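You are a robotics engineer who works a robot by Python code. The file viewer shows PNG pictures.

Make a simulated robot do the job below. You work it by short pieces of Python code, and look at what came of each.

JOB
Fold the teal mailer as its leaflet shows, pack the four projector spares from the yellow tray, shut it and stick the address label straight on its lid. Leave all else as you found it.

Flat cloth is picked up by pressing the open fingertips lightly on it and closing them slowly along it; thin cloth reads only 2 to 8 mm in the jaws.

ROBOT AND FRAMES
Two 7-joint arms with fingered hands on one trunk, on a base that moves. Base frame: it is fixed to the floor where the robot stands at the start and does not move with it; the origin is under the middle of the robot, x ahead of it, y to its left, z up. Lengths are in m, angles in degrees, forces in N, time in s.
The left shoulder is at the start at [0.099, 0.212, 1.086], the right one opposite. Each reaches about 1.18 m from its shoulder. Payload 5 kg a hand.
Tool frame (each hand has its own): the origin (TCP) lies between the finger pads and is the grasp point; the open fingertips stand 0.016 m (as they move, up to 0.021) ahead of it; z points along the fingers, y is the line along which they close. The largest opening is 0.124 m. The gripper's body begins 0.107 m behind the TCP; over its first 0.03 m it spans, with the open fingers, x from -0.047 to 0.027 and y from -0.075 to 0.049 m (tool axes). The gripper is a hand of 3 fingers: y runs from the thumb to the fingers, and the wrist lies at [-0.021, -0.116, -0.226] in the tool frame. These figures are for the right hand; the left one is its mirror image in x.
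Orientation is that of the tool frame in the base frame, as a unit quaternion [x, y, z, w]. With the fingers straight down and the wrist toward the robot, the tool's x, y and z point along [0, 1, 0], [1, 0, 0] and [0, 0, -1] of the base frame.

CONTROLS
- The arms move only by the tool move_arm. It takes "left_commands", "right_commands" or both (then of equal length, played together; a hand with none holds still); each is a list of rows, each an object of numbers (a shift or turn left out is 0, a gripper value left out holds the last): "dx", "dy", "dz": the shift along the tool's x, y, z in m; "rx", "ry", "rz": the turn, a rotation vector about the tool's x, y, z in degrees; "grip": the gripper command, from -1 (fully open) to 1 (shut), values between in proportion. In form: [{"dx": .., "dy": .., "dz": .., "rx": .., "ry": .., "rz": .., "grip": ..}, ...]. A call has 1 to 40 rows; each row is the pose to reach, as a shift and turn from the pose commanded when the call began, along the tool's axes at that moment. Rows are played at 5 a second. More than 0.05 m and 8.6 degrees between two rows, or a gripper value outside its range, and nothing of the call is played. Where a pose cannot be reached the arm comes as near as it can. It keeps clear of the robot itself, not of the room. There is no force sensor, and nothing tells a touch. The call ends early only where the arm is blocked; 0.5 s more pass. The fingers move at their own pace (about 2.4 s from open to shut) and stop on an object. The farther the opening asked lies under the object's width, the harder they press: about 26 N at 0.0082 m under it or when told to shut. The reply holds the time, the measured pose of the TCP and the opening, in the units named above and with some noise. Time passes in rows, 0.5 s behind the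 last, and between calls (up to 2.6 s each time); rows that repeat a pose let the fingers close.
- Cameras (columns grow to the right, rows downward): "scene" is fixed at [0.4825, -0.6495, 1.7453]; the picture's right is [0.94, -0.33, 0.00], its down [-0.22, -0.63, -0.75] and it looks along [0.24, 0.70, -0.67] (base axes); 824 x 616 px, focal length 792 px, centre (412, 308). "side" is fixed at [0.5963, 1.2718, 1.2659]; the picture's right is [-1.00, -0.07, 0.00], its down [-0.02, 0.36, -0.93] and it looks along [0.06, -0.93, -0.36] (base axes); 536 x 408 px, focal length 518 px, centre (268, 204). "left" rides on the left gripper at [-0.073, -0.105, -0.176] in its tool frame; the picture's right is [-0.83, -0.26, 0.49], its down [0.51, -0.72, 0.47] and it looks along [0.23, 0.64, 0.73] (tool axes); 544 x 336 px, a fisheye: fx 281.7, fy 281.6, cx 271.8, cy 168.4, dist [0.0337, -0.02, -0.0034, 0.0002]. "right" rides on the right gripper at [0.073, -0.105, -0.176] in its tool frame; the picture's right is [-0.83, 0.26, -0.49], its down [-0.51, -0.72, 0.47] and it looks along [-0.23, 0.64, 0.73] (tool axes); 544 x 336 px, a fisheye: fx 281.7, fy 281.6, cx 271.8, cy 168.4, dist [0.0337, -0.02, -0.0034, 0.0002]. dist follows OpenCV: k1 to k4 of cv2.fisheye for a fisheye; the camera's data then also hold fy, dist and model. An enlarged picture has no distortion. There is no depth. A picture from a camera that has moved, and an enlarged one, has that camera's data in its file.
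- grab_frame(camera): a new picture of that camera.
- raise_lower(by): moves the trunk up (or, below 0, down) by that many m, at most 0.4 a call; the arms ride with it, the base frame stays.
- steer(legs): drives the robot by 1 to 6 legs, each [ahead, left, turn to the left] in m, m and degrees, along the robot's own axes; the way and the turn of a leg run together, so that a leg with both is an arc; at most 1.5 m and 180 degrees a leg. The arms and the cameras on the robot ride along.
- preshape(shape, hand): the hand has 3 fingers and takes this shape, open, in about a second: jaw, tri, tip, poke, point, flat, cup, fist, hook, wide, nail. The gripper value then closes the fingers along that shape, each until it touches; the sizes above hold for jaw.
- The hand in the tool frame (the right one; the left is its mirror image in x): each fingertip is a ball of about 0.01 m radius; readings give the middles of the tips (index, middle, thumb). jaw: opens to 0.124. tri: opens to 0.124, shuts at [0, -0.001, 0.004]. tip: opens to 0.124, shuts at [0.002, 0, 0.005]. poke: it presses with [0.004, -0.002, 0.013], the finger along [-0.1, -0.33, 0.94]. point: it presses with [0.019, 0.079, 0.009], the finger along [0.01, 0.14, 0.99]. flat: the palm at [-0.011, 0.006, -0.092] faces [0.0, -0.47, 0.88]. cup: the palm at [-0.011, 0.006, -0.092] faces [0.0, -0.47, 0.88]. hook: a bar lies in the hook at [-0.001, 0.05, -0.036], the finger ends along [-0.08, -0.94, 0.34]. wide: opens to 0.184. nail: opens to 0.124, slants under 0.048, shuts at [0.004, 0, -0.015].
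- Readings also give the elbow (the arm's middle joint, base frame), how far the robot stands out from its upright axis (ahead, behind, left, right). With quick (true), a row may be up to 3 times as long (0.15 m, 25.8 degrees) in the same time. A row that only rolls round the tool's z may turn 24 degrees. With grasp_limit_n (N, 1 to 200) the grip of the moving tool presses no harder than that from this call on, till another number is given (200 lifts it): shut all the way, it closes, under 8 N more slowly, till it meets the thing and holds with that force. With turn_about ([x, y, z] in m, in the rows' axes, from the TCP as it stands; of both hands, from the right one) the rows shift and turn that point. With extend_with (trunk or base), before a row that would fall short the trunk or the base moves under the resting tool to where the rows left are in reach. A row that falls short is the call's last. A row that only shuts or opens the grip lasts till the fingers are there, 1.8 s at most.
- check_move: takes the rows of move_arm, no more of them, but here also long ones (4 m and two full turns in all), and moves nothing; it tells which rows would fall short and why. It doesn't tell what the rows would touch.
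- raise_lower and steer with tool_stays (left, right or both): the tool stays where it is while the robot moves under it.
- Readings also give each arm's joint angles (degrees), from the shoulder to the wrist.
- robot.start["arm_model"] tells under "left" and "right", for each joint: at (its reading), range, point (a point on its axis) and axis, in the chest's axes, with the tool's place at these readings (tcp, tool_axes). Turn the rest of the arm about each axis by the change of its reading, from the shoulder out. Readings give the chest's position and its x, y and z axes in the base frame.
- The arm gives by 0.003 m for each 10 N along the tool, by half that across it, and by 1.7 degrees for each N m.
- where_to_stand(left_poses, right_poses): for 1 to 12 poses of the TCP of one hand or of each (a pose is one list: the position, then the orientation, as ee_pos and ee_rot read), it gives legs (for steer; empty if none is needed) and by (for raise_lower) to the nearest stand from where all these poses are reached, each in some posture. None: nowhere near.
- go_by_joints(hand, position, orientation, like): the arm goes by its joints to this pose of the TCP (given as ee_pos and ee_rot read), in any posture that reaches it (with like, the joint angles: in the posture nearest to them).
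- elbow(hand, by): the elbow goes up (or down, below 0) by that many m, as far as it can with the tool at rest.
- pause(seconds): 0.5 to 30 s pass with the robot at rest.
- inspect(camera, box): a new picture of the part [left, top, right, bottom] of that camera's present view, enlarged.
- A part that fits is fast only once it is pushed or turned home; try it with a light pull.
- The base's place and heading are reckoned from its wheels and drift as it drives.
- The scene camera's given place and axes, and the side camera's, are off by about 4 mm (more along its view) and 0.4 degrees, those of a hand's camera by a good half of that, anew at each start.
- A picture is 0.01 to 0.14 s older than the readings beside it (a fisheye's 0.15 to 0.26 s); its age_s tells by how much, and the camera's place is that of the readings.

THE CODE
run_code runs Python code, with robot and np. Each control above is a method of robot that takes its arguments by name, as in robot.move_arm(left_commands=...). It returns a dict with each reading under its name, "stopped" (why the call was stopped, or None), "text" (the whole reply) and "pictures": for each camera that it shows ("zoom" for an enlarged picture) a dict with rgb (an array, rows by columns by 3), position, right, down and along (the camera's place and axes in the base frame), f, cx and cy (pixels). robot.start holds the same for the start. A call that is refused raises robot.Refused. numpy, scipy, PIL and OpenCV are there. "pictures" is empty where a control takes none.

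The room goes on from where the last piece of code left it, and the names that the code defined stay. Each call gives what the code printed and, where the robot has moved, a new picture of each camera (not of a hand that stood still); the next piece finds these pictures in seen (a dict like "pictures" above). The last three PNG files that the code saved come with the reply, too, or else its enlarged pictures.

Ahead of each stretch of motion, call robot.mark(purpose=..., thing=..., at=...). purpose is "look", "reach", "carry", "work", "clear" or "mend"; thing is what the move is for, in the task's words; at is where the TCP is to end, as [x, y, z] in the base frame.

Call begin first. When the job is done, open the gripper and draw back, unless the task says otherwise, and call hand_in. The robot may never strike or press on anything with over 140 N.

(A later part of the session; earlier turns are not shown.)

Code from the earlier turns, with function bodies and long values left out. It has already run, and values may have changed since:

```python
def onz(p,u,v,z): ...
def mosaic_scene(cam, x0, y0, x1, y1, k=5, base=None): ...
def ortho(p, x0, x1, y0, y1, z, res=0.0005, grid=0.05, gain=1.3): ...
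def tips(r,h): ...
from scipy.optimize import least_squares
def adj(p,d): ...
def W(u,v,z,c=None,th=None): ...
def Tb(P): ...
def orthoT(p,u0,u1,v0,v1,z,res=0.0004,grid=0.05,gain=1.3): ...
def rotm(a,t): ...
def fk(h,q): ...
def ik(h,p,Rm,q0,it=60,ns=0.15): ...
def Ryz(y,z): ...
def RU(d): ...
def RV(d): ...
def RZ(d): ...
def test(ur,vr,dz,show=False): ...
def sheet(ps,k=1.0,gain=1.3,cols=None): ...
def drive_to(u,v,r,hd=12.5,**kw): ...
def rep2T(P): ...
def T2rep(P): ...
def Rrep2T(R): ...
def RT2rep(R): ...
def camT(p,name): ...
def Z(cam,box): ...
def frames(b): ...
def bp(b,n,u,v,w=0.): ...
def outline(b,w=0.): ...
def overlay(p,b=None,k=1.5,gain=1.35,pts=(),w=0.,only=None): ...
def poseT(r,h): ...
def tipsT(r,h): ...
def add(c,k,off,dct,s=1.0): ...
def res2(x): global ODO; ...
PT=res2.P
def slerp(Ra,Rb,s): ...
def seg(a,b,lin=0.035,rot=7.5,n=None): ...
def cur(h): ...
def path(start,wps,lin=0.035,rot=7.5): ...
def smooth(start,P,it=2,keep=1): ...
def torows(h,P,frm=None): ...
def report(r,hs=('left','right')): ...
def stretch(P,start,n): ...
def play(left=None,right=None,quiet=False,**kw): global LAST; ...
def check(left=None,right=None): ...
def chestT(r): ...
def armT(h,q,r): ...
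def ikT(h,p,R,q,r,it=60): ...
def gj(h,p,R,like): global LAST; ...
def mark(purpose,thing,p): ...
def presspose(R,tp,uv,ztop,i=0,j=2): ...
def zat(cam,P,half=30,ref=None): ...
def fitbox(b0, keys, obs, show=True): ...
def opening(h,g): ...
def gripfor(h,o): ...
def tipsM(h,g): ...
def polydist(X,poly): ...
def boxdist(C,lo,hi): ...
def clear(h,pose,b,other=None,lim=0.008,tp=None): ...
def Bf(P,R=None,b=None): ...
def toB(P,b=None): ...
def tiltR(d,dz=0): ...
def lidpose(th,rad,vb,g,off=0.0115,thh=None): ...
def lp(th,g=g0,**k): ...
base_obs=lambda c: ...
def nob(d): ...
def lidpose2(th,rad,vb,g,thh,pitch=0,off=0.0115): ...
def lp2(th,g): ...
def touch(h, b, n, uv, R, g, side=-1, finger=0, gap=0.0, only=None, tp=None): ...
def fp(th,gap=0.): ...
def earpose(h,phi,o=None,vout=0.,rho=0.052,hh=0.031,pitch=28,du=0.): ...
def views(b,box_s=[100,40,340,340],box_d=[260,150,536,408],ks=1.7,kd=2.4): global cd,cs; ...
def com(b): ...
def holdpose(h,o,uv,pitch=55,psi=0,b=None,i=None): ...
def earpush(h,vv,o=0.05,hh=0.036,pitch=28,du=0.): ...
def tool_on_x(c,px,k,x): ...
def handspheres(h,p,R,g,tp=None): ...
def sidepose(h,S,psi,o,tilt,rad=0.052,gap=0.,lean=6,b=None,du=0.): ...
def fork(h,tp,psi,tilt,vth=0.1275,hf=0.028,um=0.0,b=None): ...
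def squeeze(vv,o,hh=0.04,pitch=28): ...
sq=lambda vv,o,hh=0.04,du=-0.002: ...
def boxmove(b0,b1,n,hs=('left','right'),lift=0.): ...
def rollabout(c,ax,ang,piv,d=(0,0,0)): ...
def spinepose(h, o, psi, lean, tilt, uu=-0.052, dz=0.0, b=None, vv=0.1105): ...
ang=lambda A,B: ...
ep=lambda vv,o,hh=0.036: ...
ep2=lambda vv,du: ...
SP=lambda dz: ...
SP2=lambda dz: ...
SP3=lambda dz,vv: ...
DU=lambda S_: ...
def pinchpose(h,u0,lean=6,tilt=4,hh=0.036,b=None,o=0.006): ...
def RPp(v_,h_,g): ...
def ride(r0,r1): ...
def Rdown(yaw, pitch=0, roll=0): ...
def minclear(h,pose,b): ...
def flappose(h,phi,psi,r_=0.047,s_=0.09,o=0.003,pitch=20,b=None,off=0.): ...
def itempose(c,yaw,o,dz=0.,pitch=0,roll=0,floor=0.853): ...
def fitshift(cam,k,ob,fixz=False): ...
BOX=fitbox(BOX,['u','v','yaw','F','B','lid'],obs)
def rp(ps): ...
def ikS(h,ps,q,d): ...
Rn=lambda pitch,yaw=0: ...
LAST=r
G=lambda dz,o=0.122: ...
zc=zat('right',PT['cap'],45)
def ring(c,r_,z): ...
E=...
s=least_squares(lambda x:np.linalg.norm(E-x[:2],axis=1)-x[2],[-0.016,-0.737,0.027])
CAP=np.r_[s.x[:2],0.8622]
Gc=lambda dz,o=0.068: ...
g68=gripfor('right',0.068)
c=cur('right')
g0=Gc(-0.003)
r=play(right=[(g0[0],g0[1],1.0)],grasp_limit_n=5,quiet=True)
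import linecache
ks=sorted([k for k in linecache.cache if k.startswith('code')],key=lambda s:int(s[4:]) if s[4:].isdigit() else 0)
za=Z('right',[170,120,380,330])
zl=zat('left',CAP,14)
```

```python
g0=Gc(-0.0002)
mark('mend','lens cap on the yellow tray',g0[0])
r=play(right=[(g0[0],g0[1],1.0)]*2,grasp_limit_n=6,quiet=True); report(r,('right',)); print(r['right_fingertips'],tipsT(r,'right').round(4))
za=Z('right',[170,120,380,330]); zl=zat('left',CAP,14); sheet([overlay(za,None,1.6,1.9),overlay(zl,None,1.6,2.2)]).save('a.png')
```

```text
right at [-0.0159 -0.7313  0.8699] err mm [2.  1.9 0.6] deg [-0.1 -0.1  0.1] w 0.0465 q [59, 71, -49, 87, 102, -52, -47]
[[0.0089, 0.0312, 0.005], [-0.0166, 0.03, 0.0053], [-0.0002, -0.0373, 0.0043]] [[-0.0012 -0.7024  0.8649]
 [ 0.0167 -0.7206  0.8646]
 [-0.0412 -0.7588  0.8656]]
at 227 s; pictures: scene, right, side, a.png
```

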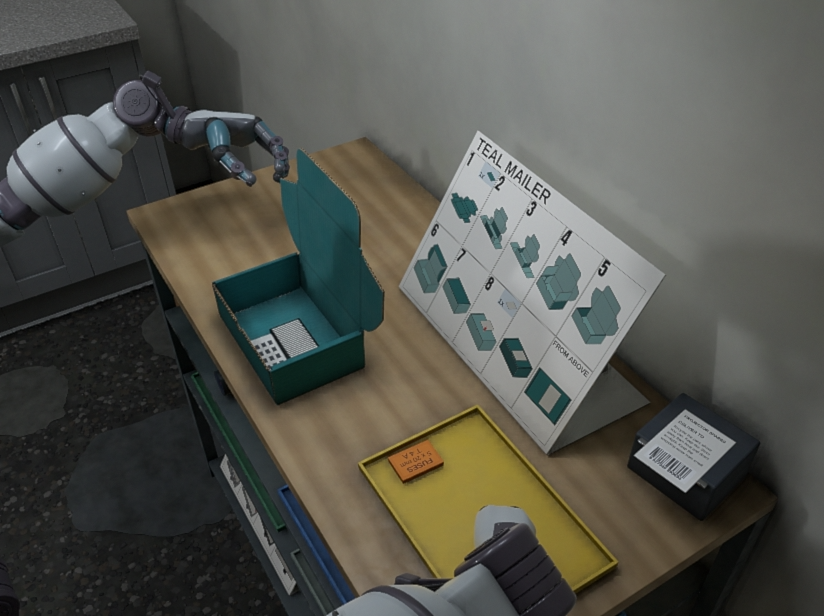

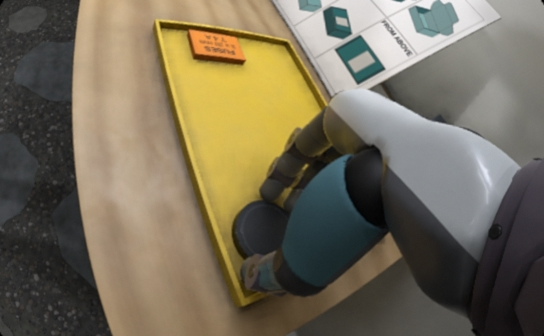

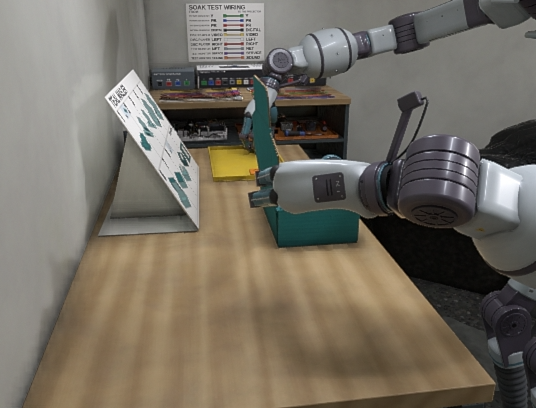

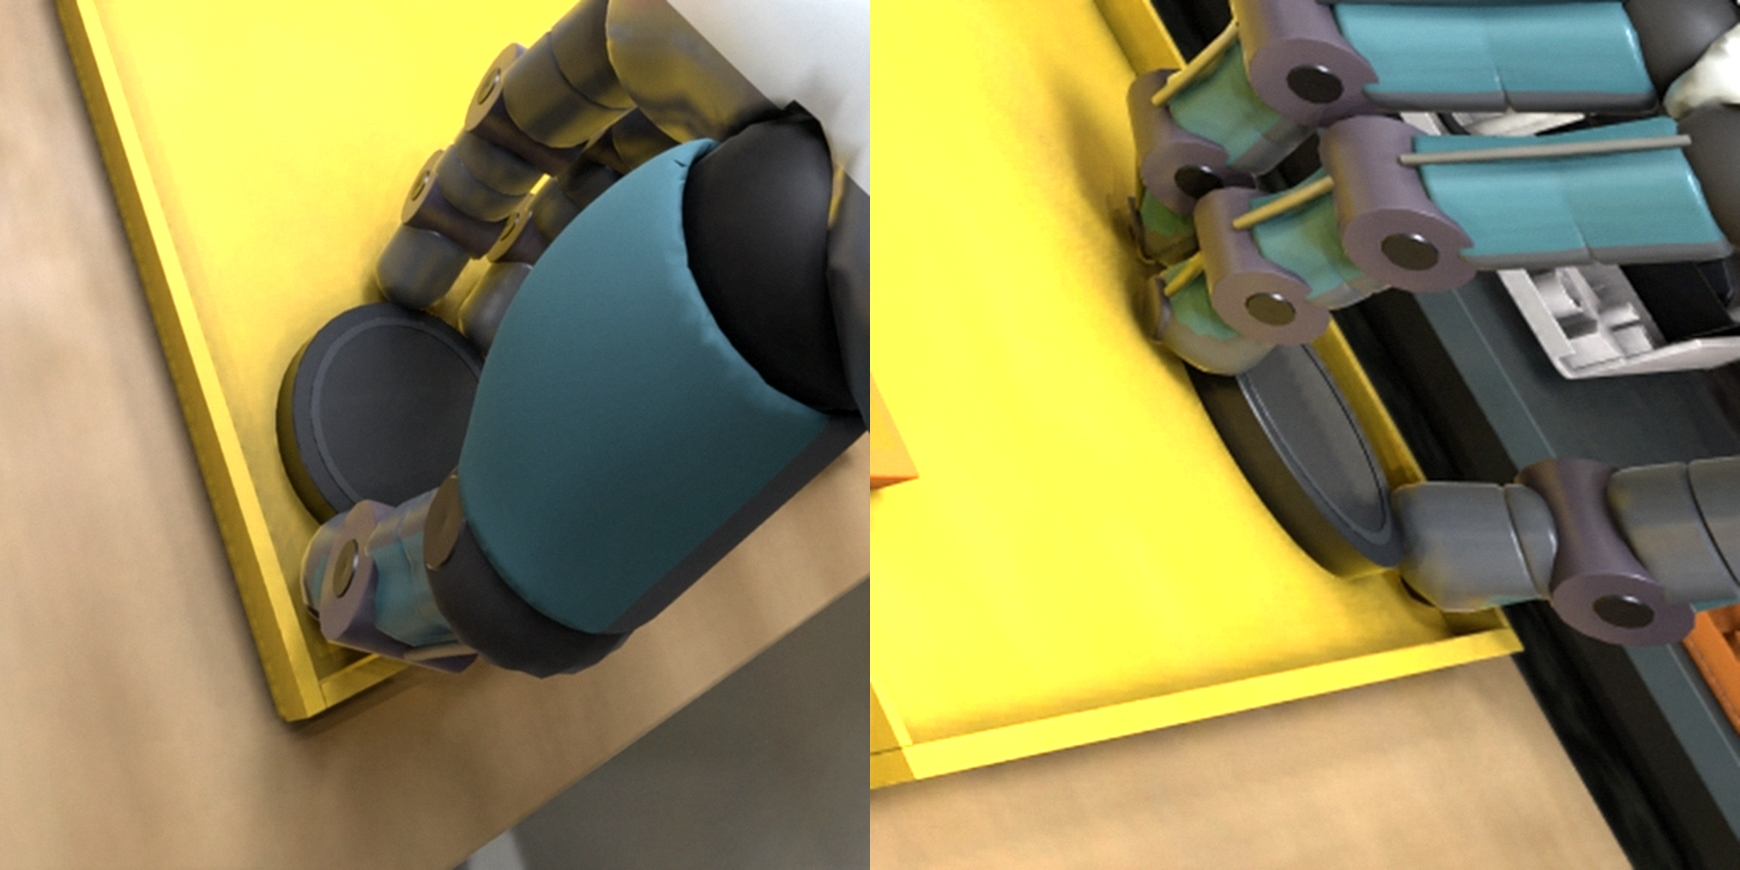

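```python
c=cur('right'); PLc=Bf([0.0,0.0665,0.0195],Rdown(8))+(1.0,)
mark('carry','lens cap',PLc[0])
r=play(right=[(c[0]+[0.0007,0.0007,0]+np.array([0.0002*i,0.0005*i,dz]),c[1],1.0) for i,dz in enumerate((0.002,0.006,0.013,0.021))],quiet=True); report(r,('right',)); print(r['right_fingertips'])
za=Z('right',[170,120,380,330]); zl=zat('left',CAP+[0,0,0.012],16); sheet([overlay(za,None,1.4,1.9),overlay(zl,None,1.4,2.2)]).save('a.png')
```

```text
right at [-0.0152 -0.7319  0.89  ] err mm [ 1.4 -0.9 -0.3] deg [-0.1 -0.1  0.1] w 0.0454 q [60, 72, -48, 88, 102, -53, -46]
[[0.0089, 0.0312, 0.005], [-0.0166, 0.03, 0.0053], [-0.0002, -0.0373, 0.0043]]
at 229 s; pictures: scene, right, side, a.png
```

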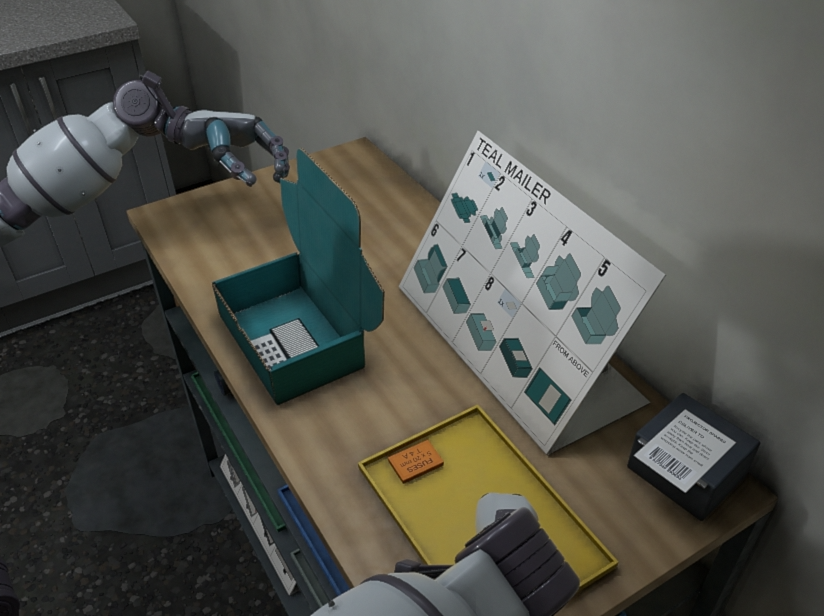

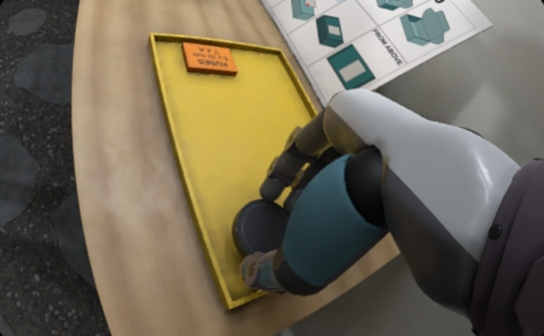

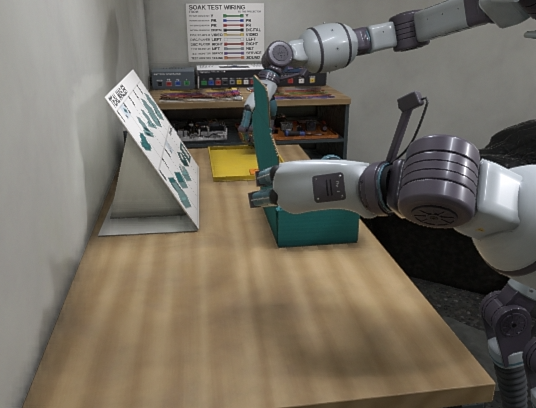

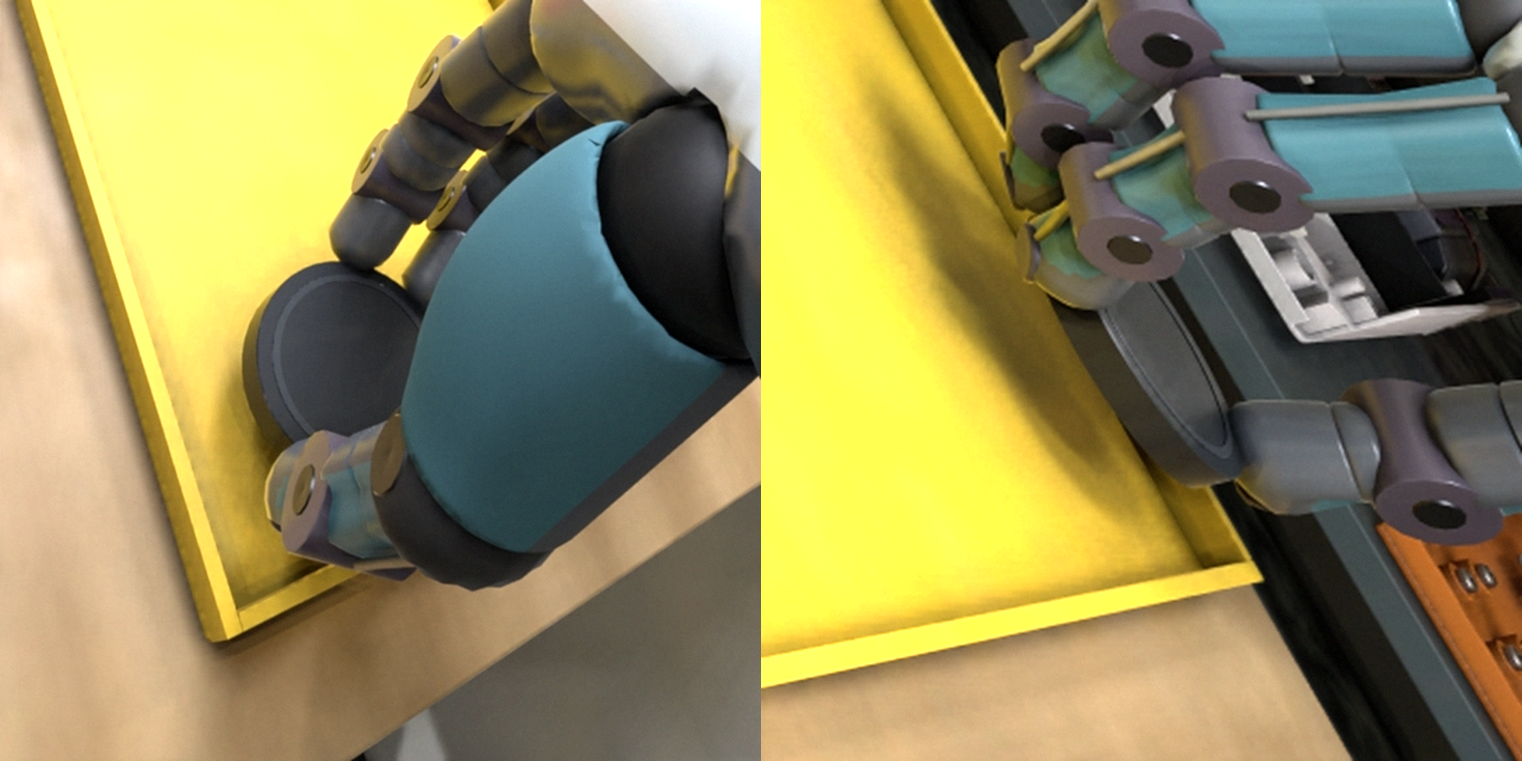

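```python
c=cur('right')
WR=[(c[0]+[-0.004,0.05,0.045],slerp(c[1],PLc[1],0.1),1.0,0.035),(Bf([-0.018,-0.19,0.118]),slerp(c[1],PLc[1],0.6),1.0,0.045),(Bf([-0.012,0.05,0.113]),PLc[1],1.0,0.042),(PLc[0]+[-0.002,0,0.05],PLc[1],1.0,0.026),(PLc[0]+[0,0,0.012],PLc[1],1.0,0.018),(PLc[0]+[0,0,0.001],PLc[1],1.0,0.018)]
P=smooth(c,path(c,WR),it=1); bad=[(i,x) for i,x in enumerate([clear('right',(p,R,gripfor('right',0.05)),BOX,lim=0.004,other=cur('left')) for p,R,g in P]) if x]; print(len(P),bad)
check(right=P)
if not bad:
    r=play(right=P); print(r['right_fingertips'],toB(tipsT(r,'right')).round(4))
    zr=Z('right',[150,100,400,336]); zl=Z('left',[270,230,400,336]); sheet([overlay(zr,None,1.2,1.8),overlay(zl,None,1.2,1.8)]).save('a.png')
```

```text
21 [(20, {'middlenail-base': 1, 'indexnail-base': 2, 'thumbnail-base': 3, 'middlenail-table': 4})]
check 21 every row is in reach
right fingertips at the last pose, as now bent (base frame): [[0.604, 0.378, 0.867], [0.612, 0.354, 0.867], [0.544, 0.345, 0.868]]
at 229 s; pictures: scene, side
```

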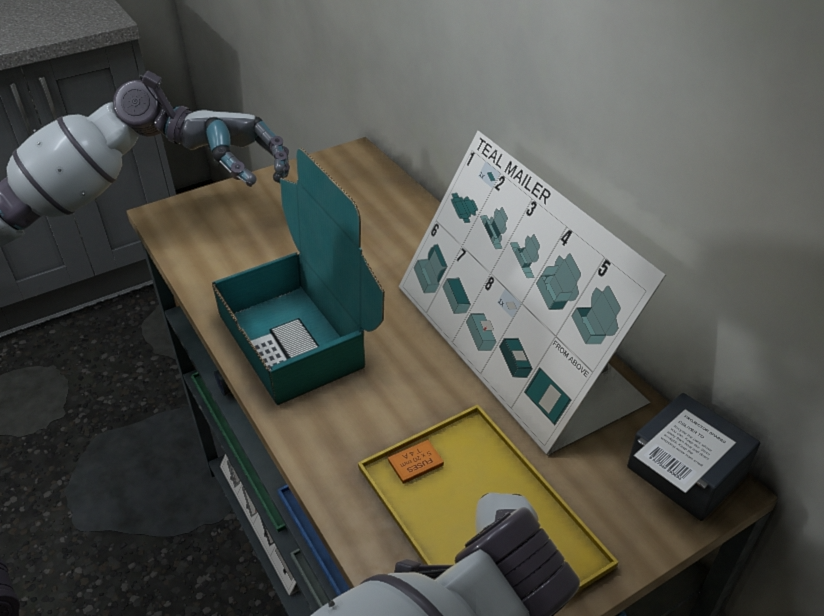

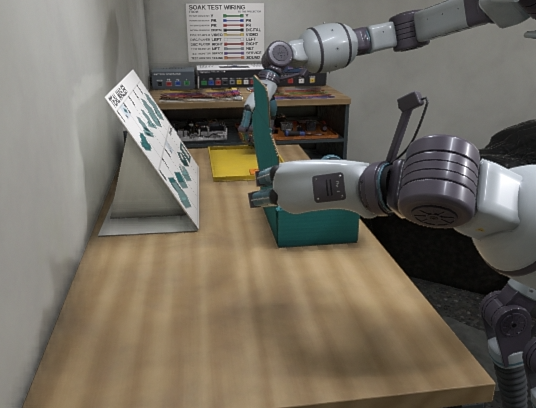

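```python
r=play(right=P); print(r['right_fingertips'],toB(tipsT(r,'right')).round(4))
zr=Z('right',[150,100,400,336]); zl=Z('left',[270,230,400,336]); sheet([overlay(zr,None,1.2,1.8),overlay(zl,None,1.2,1.8)]).save('a.png')
```

```text
left at [0.0438 0.035  1.0153] err mm [-1.4  0.1  0.2] deg [0. 0. 0.] w 0.0347 q [36, 32, 3, 99, 83, -61, 33]
right at [-0.0341 -0.1346  0.8723] err mm [ 0.2 -0.   0.3] deg [0.  0.2 0.4] w 0.0454 q [70, 22, -69, 108, 21, -87, 64]
t 233.4 chest [-0.657 -0.229  1.314]
[[0.0089, 0.0312, 0.005], [-0.0166, 0.03, 0.0053], [-0.0003, -0.0362, 0.0047]] [[ 0.0298  0.0799  0.0157]
 [ 0.0323  0.0545  0.0154]
 [-0.0355  0.0609  0.0162]]
at 233 s; pictures: scene, right, side, a.png
```

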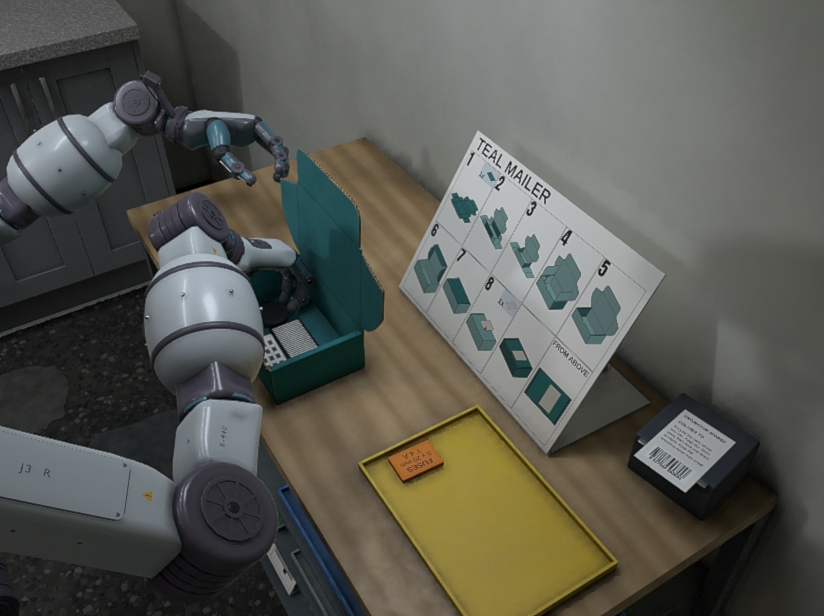

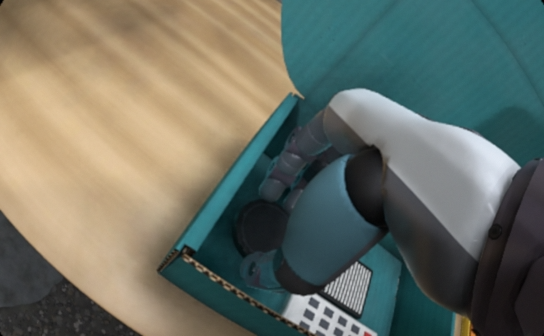

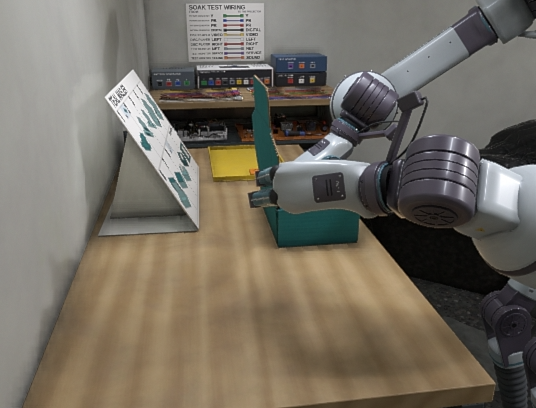

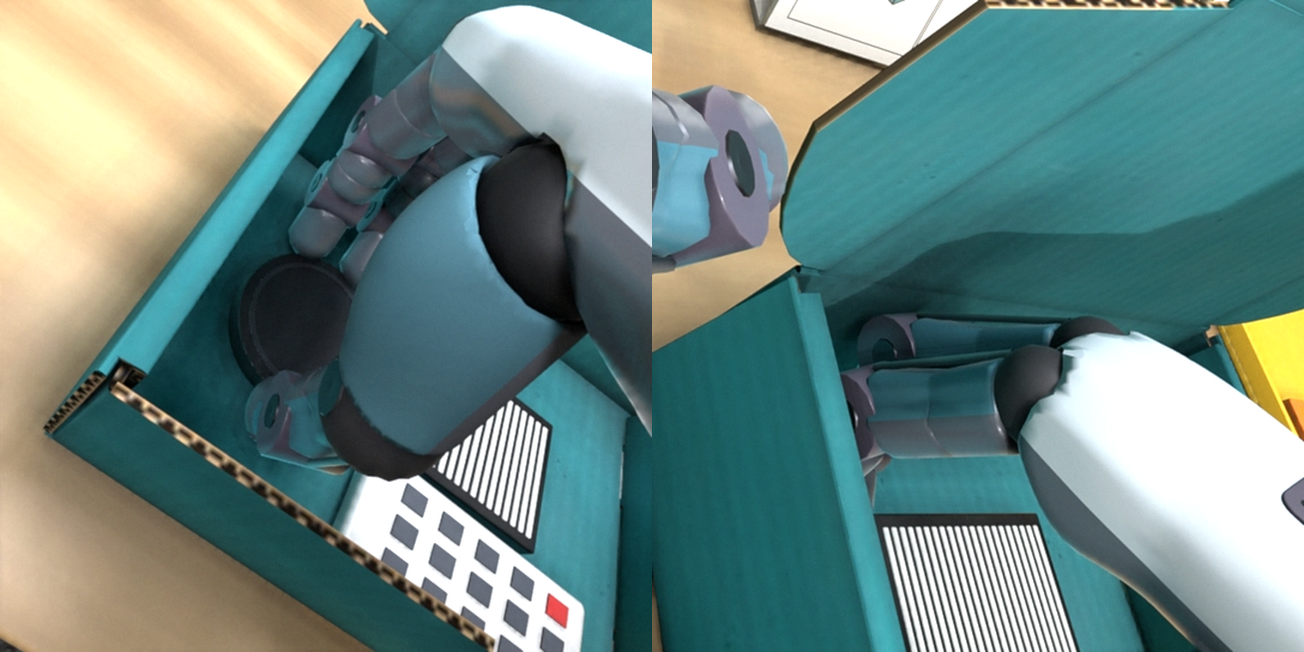

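```python
print({k:np.round(v,4).tolist() for k,v in PT.items()})
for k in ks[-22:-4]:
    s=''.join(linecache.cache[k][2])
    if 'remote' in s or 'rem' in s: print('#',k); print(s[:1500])
zf=zat('scene',PT['fus'] if 'fus' in PT else np.array([0.0116,-0.518,0.86]),45); zm=Z('right',[270,240,410,336])
sheet([overlay(zf,None,1.2,1.9),overlay(zm,None,1.6,1.8)]).save('a.png'); print(zf['rgb'].shape,zm['rgb'].shape)
```

```text
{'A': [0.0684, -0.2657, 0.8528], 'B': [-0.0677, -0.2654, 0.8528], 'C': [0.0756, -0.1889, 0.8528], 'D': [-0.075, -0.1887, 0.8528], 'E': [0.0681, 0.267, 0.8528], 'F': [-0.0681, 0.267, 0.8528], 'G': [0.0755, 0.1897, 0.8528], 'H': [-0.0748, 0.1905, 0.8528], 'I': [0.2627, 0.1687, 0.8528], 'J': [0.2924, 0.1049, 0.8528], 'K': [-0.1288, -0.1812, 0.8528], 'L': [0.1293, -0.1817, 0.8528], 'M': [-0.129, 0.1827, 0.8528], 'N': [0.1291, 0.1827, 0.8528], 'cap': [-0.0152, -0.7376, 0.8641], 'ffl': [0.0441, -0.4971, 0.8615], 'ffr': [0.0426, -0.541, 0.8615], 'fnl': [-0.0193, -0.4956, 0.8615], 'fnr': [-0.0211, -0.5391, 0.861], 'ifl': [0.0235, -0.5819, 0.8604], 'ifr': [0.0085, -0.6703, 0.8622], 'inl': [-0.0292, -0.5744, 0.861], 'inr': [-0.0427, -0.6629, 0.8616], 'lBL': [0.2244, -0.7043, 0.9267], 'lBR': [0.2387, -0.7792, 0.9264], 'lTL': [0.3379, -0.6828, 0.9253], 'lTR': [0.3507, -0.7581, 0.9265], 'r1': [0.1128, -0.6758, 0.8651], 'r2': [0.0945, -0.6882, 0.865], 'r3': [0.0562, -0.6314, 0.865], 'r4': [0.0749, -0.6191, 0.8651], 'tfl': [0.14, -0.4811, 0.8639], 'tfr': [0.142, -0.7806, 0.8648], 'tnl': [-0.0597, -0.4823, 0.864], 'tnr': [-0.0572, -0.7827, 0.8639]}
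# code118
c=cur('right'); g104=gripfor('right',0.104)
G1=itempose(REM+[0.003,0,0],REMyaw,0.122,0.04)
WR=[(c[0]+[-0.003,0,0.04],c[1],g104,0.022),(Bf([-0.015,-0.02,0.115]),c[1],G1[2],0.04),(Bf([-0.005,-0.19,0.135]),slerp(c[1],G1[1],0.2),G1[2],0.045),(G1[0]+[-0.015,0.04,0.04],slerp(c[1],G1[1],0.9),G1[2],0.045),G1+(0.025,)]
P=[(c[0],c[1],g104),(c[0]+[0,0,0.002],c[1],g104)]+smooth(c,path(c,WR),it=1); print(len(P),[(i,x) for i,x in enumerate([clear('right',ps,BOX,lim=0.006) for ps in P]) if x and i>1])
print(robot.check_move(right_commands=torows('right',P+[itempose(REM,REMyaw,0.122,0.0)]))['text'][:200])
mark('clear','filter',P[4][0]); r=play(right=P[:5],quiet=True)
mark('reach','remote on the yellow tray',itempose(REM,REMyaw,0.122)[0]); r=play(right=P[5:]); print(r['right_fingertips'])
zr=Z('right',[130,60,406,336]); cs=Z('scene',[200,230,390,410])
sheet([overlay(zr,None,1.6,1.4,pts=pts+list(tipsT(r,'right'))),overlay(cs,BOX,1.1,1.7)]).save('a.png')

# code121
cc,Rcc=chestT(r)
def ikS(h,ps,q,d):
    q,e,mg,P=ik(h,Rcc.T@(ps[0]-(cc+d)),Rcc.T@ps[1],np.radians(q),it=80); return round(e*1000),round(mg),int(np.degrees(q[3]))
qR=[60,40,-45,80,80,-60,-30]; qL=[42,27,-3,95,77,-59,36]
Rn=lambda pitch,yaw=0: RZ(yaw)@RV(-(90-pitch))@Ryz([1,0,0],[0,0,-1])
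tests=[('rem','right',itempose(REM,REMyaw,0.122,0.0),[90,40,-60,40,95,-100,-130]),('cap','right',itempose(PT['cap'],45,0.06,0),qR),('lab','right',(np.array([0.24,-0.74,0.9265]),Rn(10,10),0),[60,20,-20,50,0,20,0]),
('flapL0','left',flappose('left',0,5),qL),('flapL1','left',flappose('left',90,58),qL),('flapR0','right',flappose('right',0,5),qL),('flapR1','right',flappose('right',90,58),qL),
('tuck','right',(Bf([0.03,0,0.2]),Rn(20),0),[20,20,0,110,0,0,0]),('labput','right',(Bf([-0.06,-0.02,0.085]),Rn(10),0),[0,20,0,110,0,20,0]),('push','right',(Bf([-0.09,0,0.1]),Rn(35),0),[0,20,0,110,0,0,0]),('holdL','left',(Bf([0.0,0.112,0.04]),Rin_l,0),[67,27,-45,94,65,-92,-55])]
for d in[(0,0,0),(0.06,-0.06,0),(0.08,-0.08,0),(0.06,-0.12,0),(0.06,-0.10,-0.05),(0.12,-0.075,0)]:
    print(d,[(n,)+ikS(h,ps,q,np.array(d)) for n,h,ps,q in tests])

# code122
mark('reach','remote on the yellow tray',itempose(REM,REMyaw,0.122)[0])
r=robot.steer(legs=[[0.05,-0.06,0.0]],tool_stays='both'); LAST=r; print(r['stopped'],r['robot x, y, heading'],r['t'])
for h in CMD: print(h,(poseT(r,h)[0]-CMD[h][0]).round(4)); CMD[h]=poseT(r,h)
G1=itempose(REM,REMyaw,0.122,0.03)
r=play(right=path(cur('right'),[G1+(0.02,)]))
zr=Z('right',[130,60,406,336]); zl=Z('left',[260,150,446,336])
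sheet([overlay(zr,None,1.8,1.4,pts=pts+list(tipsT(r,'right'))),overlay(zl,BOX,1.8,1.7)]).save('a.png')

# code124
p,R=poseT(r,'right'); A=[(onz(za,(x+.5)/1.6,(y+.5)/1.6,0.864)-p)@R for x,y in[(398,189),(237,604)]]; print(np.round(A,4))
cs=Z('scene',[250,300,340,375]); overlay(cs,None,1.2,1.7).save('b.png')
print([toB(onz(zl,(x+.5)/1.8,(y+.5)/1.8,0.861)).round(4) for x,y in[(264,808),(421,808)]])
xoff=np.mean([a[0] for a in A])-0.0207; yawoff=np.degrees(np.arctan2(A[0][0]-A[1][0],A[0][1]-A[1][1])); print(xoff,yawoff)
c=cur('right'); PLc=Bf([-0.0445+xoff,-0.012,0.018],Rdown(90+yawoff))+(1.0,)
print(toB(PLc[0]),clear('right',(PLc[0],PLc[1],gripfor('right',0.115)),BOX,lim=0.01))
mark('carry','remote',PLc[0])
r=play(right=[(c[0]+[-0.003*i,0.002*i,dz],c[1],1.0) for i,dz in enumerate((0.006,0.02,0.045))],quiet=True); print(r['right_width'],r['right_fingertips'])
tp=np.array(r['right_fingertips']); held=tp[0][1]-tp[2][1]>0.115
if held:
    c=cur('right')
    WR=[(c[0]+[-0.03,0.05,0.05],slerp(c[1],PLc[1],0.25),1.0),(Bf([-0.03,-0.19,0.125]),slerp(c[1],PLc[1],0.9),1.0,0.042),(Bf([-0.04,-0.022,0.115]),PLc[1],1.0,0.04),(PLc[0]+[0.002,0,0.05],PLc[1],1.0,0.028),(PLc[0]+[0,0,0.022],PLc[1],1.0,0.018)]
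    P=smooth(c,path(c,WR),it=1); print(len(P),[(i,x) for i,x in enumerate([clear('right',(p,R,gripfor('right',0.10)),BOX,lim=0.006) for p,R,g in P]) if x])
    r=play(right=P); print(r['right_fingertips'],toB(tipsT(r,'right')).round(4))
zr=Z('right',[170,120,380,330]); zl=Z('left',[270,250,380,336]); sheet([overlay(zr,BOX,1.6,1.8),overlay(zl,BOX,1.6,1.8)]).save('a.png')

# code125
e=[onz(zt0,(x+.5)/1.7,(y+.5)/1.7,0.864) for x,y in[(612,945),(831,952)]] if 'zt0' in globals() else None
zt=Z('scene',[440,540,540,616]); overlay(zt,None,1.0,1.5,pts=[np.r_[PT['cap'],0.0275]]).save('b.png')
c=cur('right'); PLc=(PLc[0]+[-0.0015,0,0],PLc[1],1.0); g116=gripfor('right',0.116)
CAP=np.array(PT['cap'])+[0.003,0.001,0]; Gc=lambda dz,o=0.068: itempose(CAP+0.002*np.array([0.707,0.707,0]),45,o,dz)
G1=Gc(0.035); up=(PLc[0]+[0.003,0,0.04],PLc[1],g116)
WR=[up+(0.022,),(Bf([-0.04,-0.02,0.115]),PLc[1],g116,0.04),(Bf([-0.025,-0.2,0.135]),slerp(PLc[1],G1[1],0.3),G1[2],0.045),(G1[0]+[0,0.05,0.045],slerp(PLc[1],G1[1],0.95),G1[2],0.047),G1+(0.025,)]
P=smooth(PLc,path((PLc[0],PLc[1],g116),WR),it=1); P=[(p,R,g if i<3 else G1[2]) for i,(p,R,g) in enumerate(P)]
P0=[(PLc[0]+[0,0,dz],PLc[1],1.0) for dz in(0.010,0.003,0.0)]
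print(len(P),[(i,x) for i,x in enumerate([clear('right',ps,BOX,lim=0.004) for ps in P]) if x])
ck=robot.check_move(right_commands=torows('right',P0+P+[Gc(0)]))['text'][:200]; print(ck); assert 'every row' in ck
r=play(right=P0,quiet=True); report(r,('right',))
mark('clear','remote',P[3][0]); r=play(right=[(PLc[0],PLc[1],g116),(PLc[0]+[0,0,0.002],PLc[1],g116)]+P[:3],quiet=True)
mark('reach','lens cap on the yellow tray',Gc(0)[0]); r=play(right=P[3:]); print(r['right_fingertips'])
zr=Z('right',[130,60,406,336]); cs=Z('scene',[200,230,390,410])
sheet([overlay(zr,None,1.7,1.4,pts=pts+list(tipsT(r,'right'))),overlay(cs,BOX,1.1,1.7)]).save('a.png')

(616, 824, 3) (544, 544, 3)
at 233 s; pictures: a.png
```

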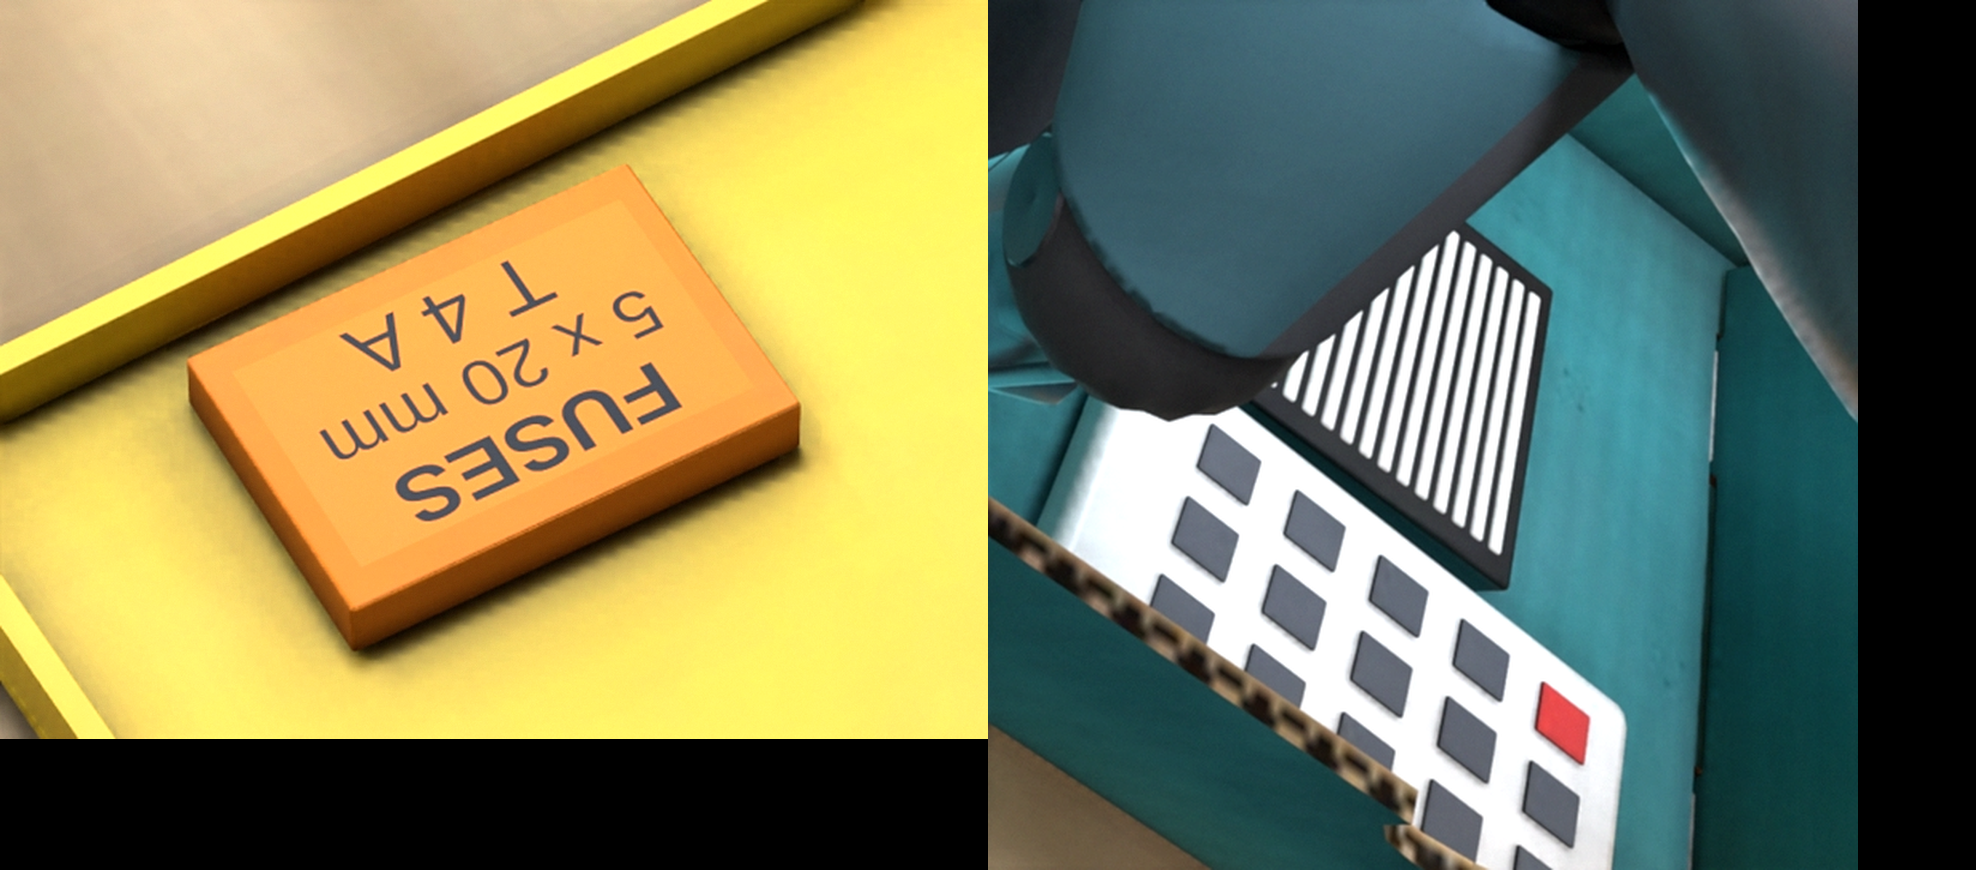

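```python
FU=np.array([onz(zf,(x+.5)/1.2,(y+.5)/1.2,0.861) for x,y in[(188,358),(628,165),(800,403),(355,607)]]); print(FU.round(4),FU.mean(0))
for z in(0.8535,0.853,0.852,0.851): print(z,onz(zf,355.5/1.2,650.5/1.2,z).round(4))
print('rim',[onz(zf,(x+.5)/1.2,(y+.5)/1.2,0.864).round(4) for x,y in[(0,376),(770,0)]])
for z in(0.8635,0.8645):
    print(z,[toB(onz(zm,(x-988+.5)/1.6,(y+.5)/1.6,z)).round(4)[:2].tolist() for x,y in[(1228,463),(1562,722),(1203,540),(1550,803),(1452,820)]])
print([toB(onz(zm,(x-988+.5)/1.6,(y+.5)/1.6,0.861)).round(4)[:2].tolist() for x,y in[(1509,585),(1551,292)]])
print('wall top',[toB(onz(zm,(x-988+.5)/1.6,(y+.5)/1.6,0.8515+0.074)).round(4)[:2].tolist() for x,y in[(1000,520),(1400,808)]])
print('floor corner',toB(onz(zm,(1730-988+.5)/1.6,(268+.5)/1.6,0.853)).round(4))
```

```text
[[-0.0211 -0.4957  0.861 ]
 [ 0.0424 -0.4991  0.861 ]
 [ 0.0405 -0.5423  0.861 ]
 [-0.0228 -0.5393  0.861 ]] [ 0.00977881 -0.51909548  0.861     ]
0.8535 [-0.0234 -0.54    0.8535]
0.853 [-0.0232 -0.5397  0.853 ]
0.852 [-0.0228 -0.5391  0.852 ]
0.851 [-0.0225 -0.5385  0.851 ]
rim [array([-0.0436, -0.4877,  0.864 ]), array([ 0.0715, -0.4879,  0.864 ])]
0.8635 [[-0.0353, 0.002], [-0.0383, -0.0663], [-0.0467, 0.0026], [-0.0494, -0.0656], [-0.0591, -0.0482]]
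0.8645 [[-0.0358, 0.0026], [-0.0387, -0.0653], [-0.0471, 0.0032], [-0.0497, -0.0646], [-0.0594, -0.0473]]
[[-0.0238, -0.0551], [0.0282, -0.0557]]
wall top [[-0.0792, 0.0631], [-0.0804, 0.0149]]
floor corner [ 0.0686 -0.11    0.0015]
at 233 s; pictures: none, as the robot has not moved
```

```python
c=cur('right'); g62=gripfor('right',0.060); FUS=FU.mean(0); FYAW=-2.7
Gf=lambda dz,o=0.076: itempose(FUS+0.003*RZ(FYAW)[:,0],FYAW,o,dz)
G1=Gf(0.03)
WR=[(c[0]+[-0.002,0,0.04],c[1],g62,0.022),(Bf([-0.012,0.045,0.112]),c[1],g62,0.04),(Bf([-0.005,-0.17,0.125]),slerp(c[1],G1[1],0.6),G1[2],0.047),(G1[0]+[-0.002,0.03,0.05],G1[1],G1[2],0.045),G1+(0.025,)]
P=[(c[0],c[1],g62),(c[0]+[0,0,0.002],c[1],g62)]+smooth(c,path((c[0],c[1],g62),WR),it=1); P=[(p,R,g if i<6 else G1[2]) for i,(p,R,g) in enumerate(P)]
print(len(P),[(i,x) for i,x in enumerate([clear('right',ps,BOX,lim=0.005) for ps in P]) if x and i>1])
ck=robot.check_move(right_commands=torows('right',P+[Gf(0)]))['text'][:200]; print(ck); assert 'every row' in ck
mark('clear','lens cap',P[5][0]); r=play(right=P[:6],quiet=True); print(r['right_width'])
mark('reach','fuse pack on the yellow tray',Gf(0)[0]); r=play(right=P[6:]); print(r['right_fingertips'])
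zr=Z('right',[150,100,386,336]); cs=Z('scene',[200,230,390,410])
sheet([overlay(zr,None,1.7,1.4,pts=[np.r_[p,0.001] for p in FU]+list(tipsT(r,'right'))),overlay(cs,BOX,1.1,1.7)]).save('a.png')
```

```text
17 [(2, {'middle-lid': 4})]
every row is in reach
right fingertips at the last pose, as now bent (base frame): [[0.739, 0.011, 0.865], [0.742, -0.014, 0.865], [0.675, -0.01, 0.866]]
0.0605
left at [0.0443 0.0353 1.0157] err mm [-0.9  0.4  0.6] deg [0. 0. 0.] w 0.0347 q [36, 32, 3, 99, 83, -61, 33]
right at [ 0.0145 -0.5175  0.8987] err mm [ 1.7 -0.3 -0.8] deg [0.  0.2 0.1] w 0.0744 q [62, 57, -52, 112, 38, -70, 52]
t 238.9 chest [-0.656 -0.228  1.314]
[[0.0091, 0.0467, 0.0054], [-0.0153, 0.0466, 0.005], [-0.0006, -0.0489, 0.0048]]
at 239 s; pictures: scene, right, side, a.png
```

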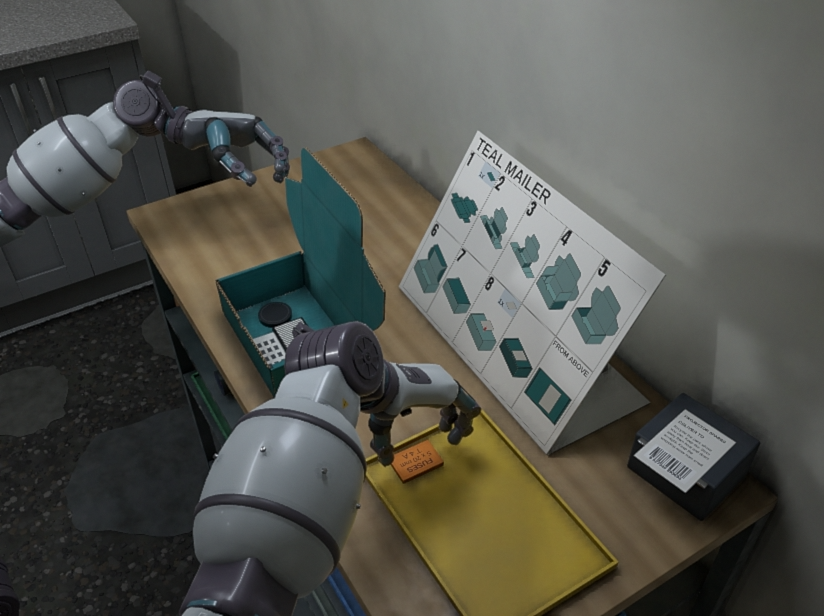

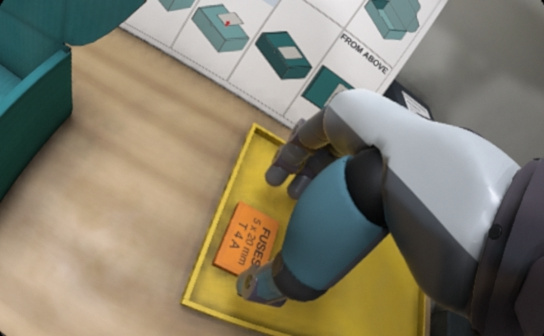

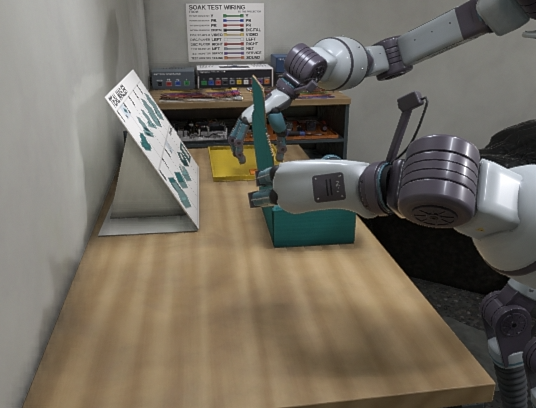

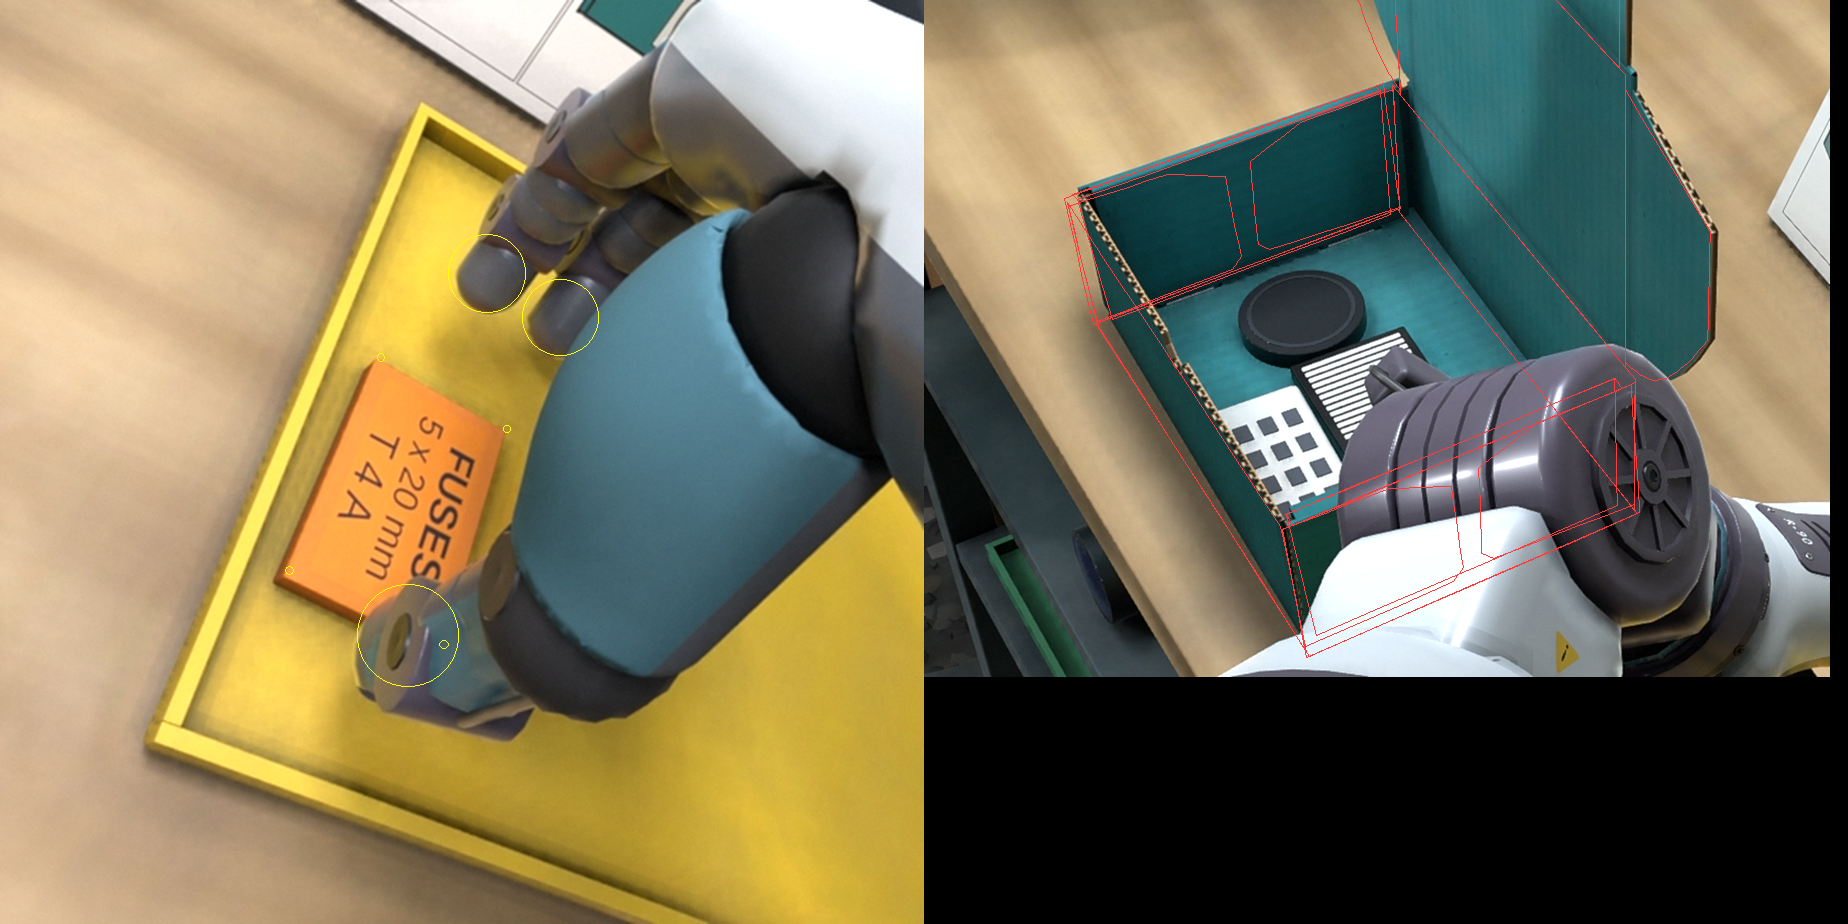

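```python
FUS=FUS+[-0.002,0.0005,0]
r=play(right=[Gf(0.016),Gf(0.005),Gf(0.0002),Gf(-0.0004)],quiet=True); report(r,('right',)); print(tipsT(r,'right').round(4))
g0=Gf(-0.0004); r=play(right=[(g0[0],g0[1],1.0)]*2,grasp_limit_n=6,quiet=True); report(r,('right',)); print(r['right_fingertips'],tipsT(r,'right').round(4))
za=Z('right',[170,120,380,330]); zl=zat('left',FUS,22); cs=Z('scene',[200,140,400,290])
sheet([overlay(za,None,1.3,1.5),overlay(zl,None,1.3,1.5)]).save('a.png'); overlay(cs,BOX,1.3,1.7).save('b.png')
```

```text
right at [ 0.0107 -0.5166  0.8692] err mm [-0.1  0.1  0.1] deg [-0.1  0.2  0.2] w 0.0756 q [60, 57, -54, 110, 35, -67, 53]
[[ 0.0578 -0.5096  0.8636]
 [ 0.0566 -0.534   0.8641]
 [-0.0382 -0.5151  0.8646]]
right at [ 0.0108 -0.517   0.8695] err mm [-0.1 -0.2  0.4] deg [0.  0.  0.1] w 0.0614 q [60, 57, -54, 110, 35, -67, 53]
[[0.0086, 0.0369, 0.0056], [-0.0158, 0.0391, 0.0047], [0.0001, -0.0438, 0.0034]] [[ 0.048  -0.5101  0.8639]
 [ 0.0491 -0.5345  0.8648]
 [-0.033  -0.5148  0.8661]]
at 241 s; pictures: scene, right, side, a.png, b.png
```

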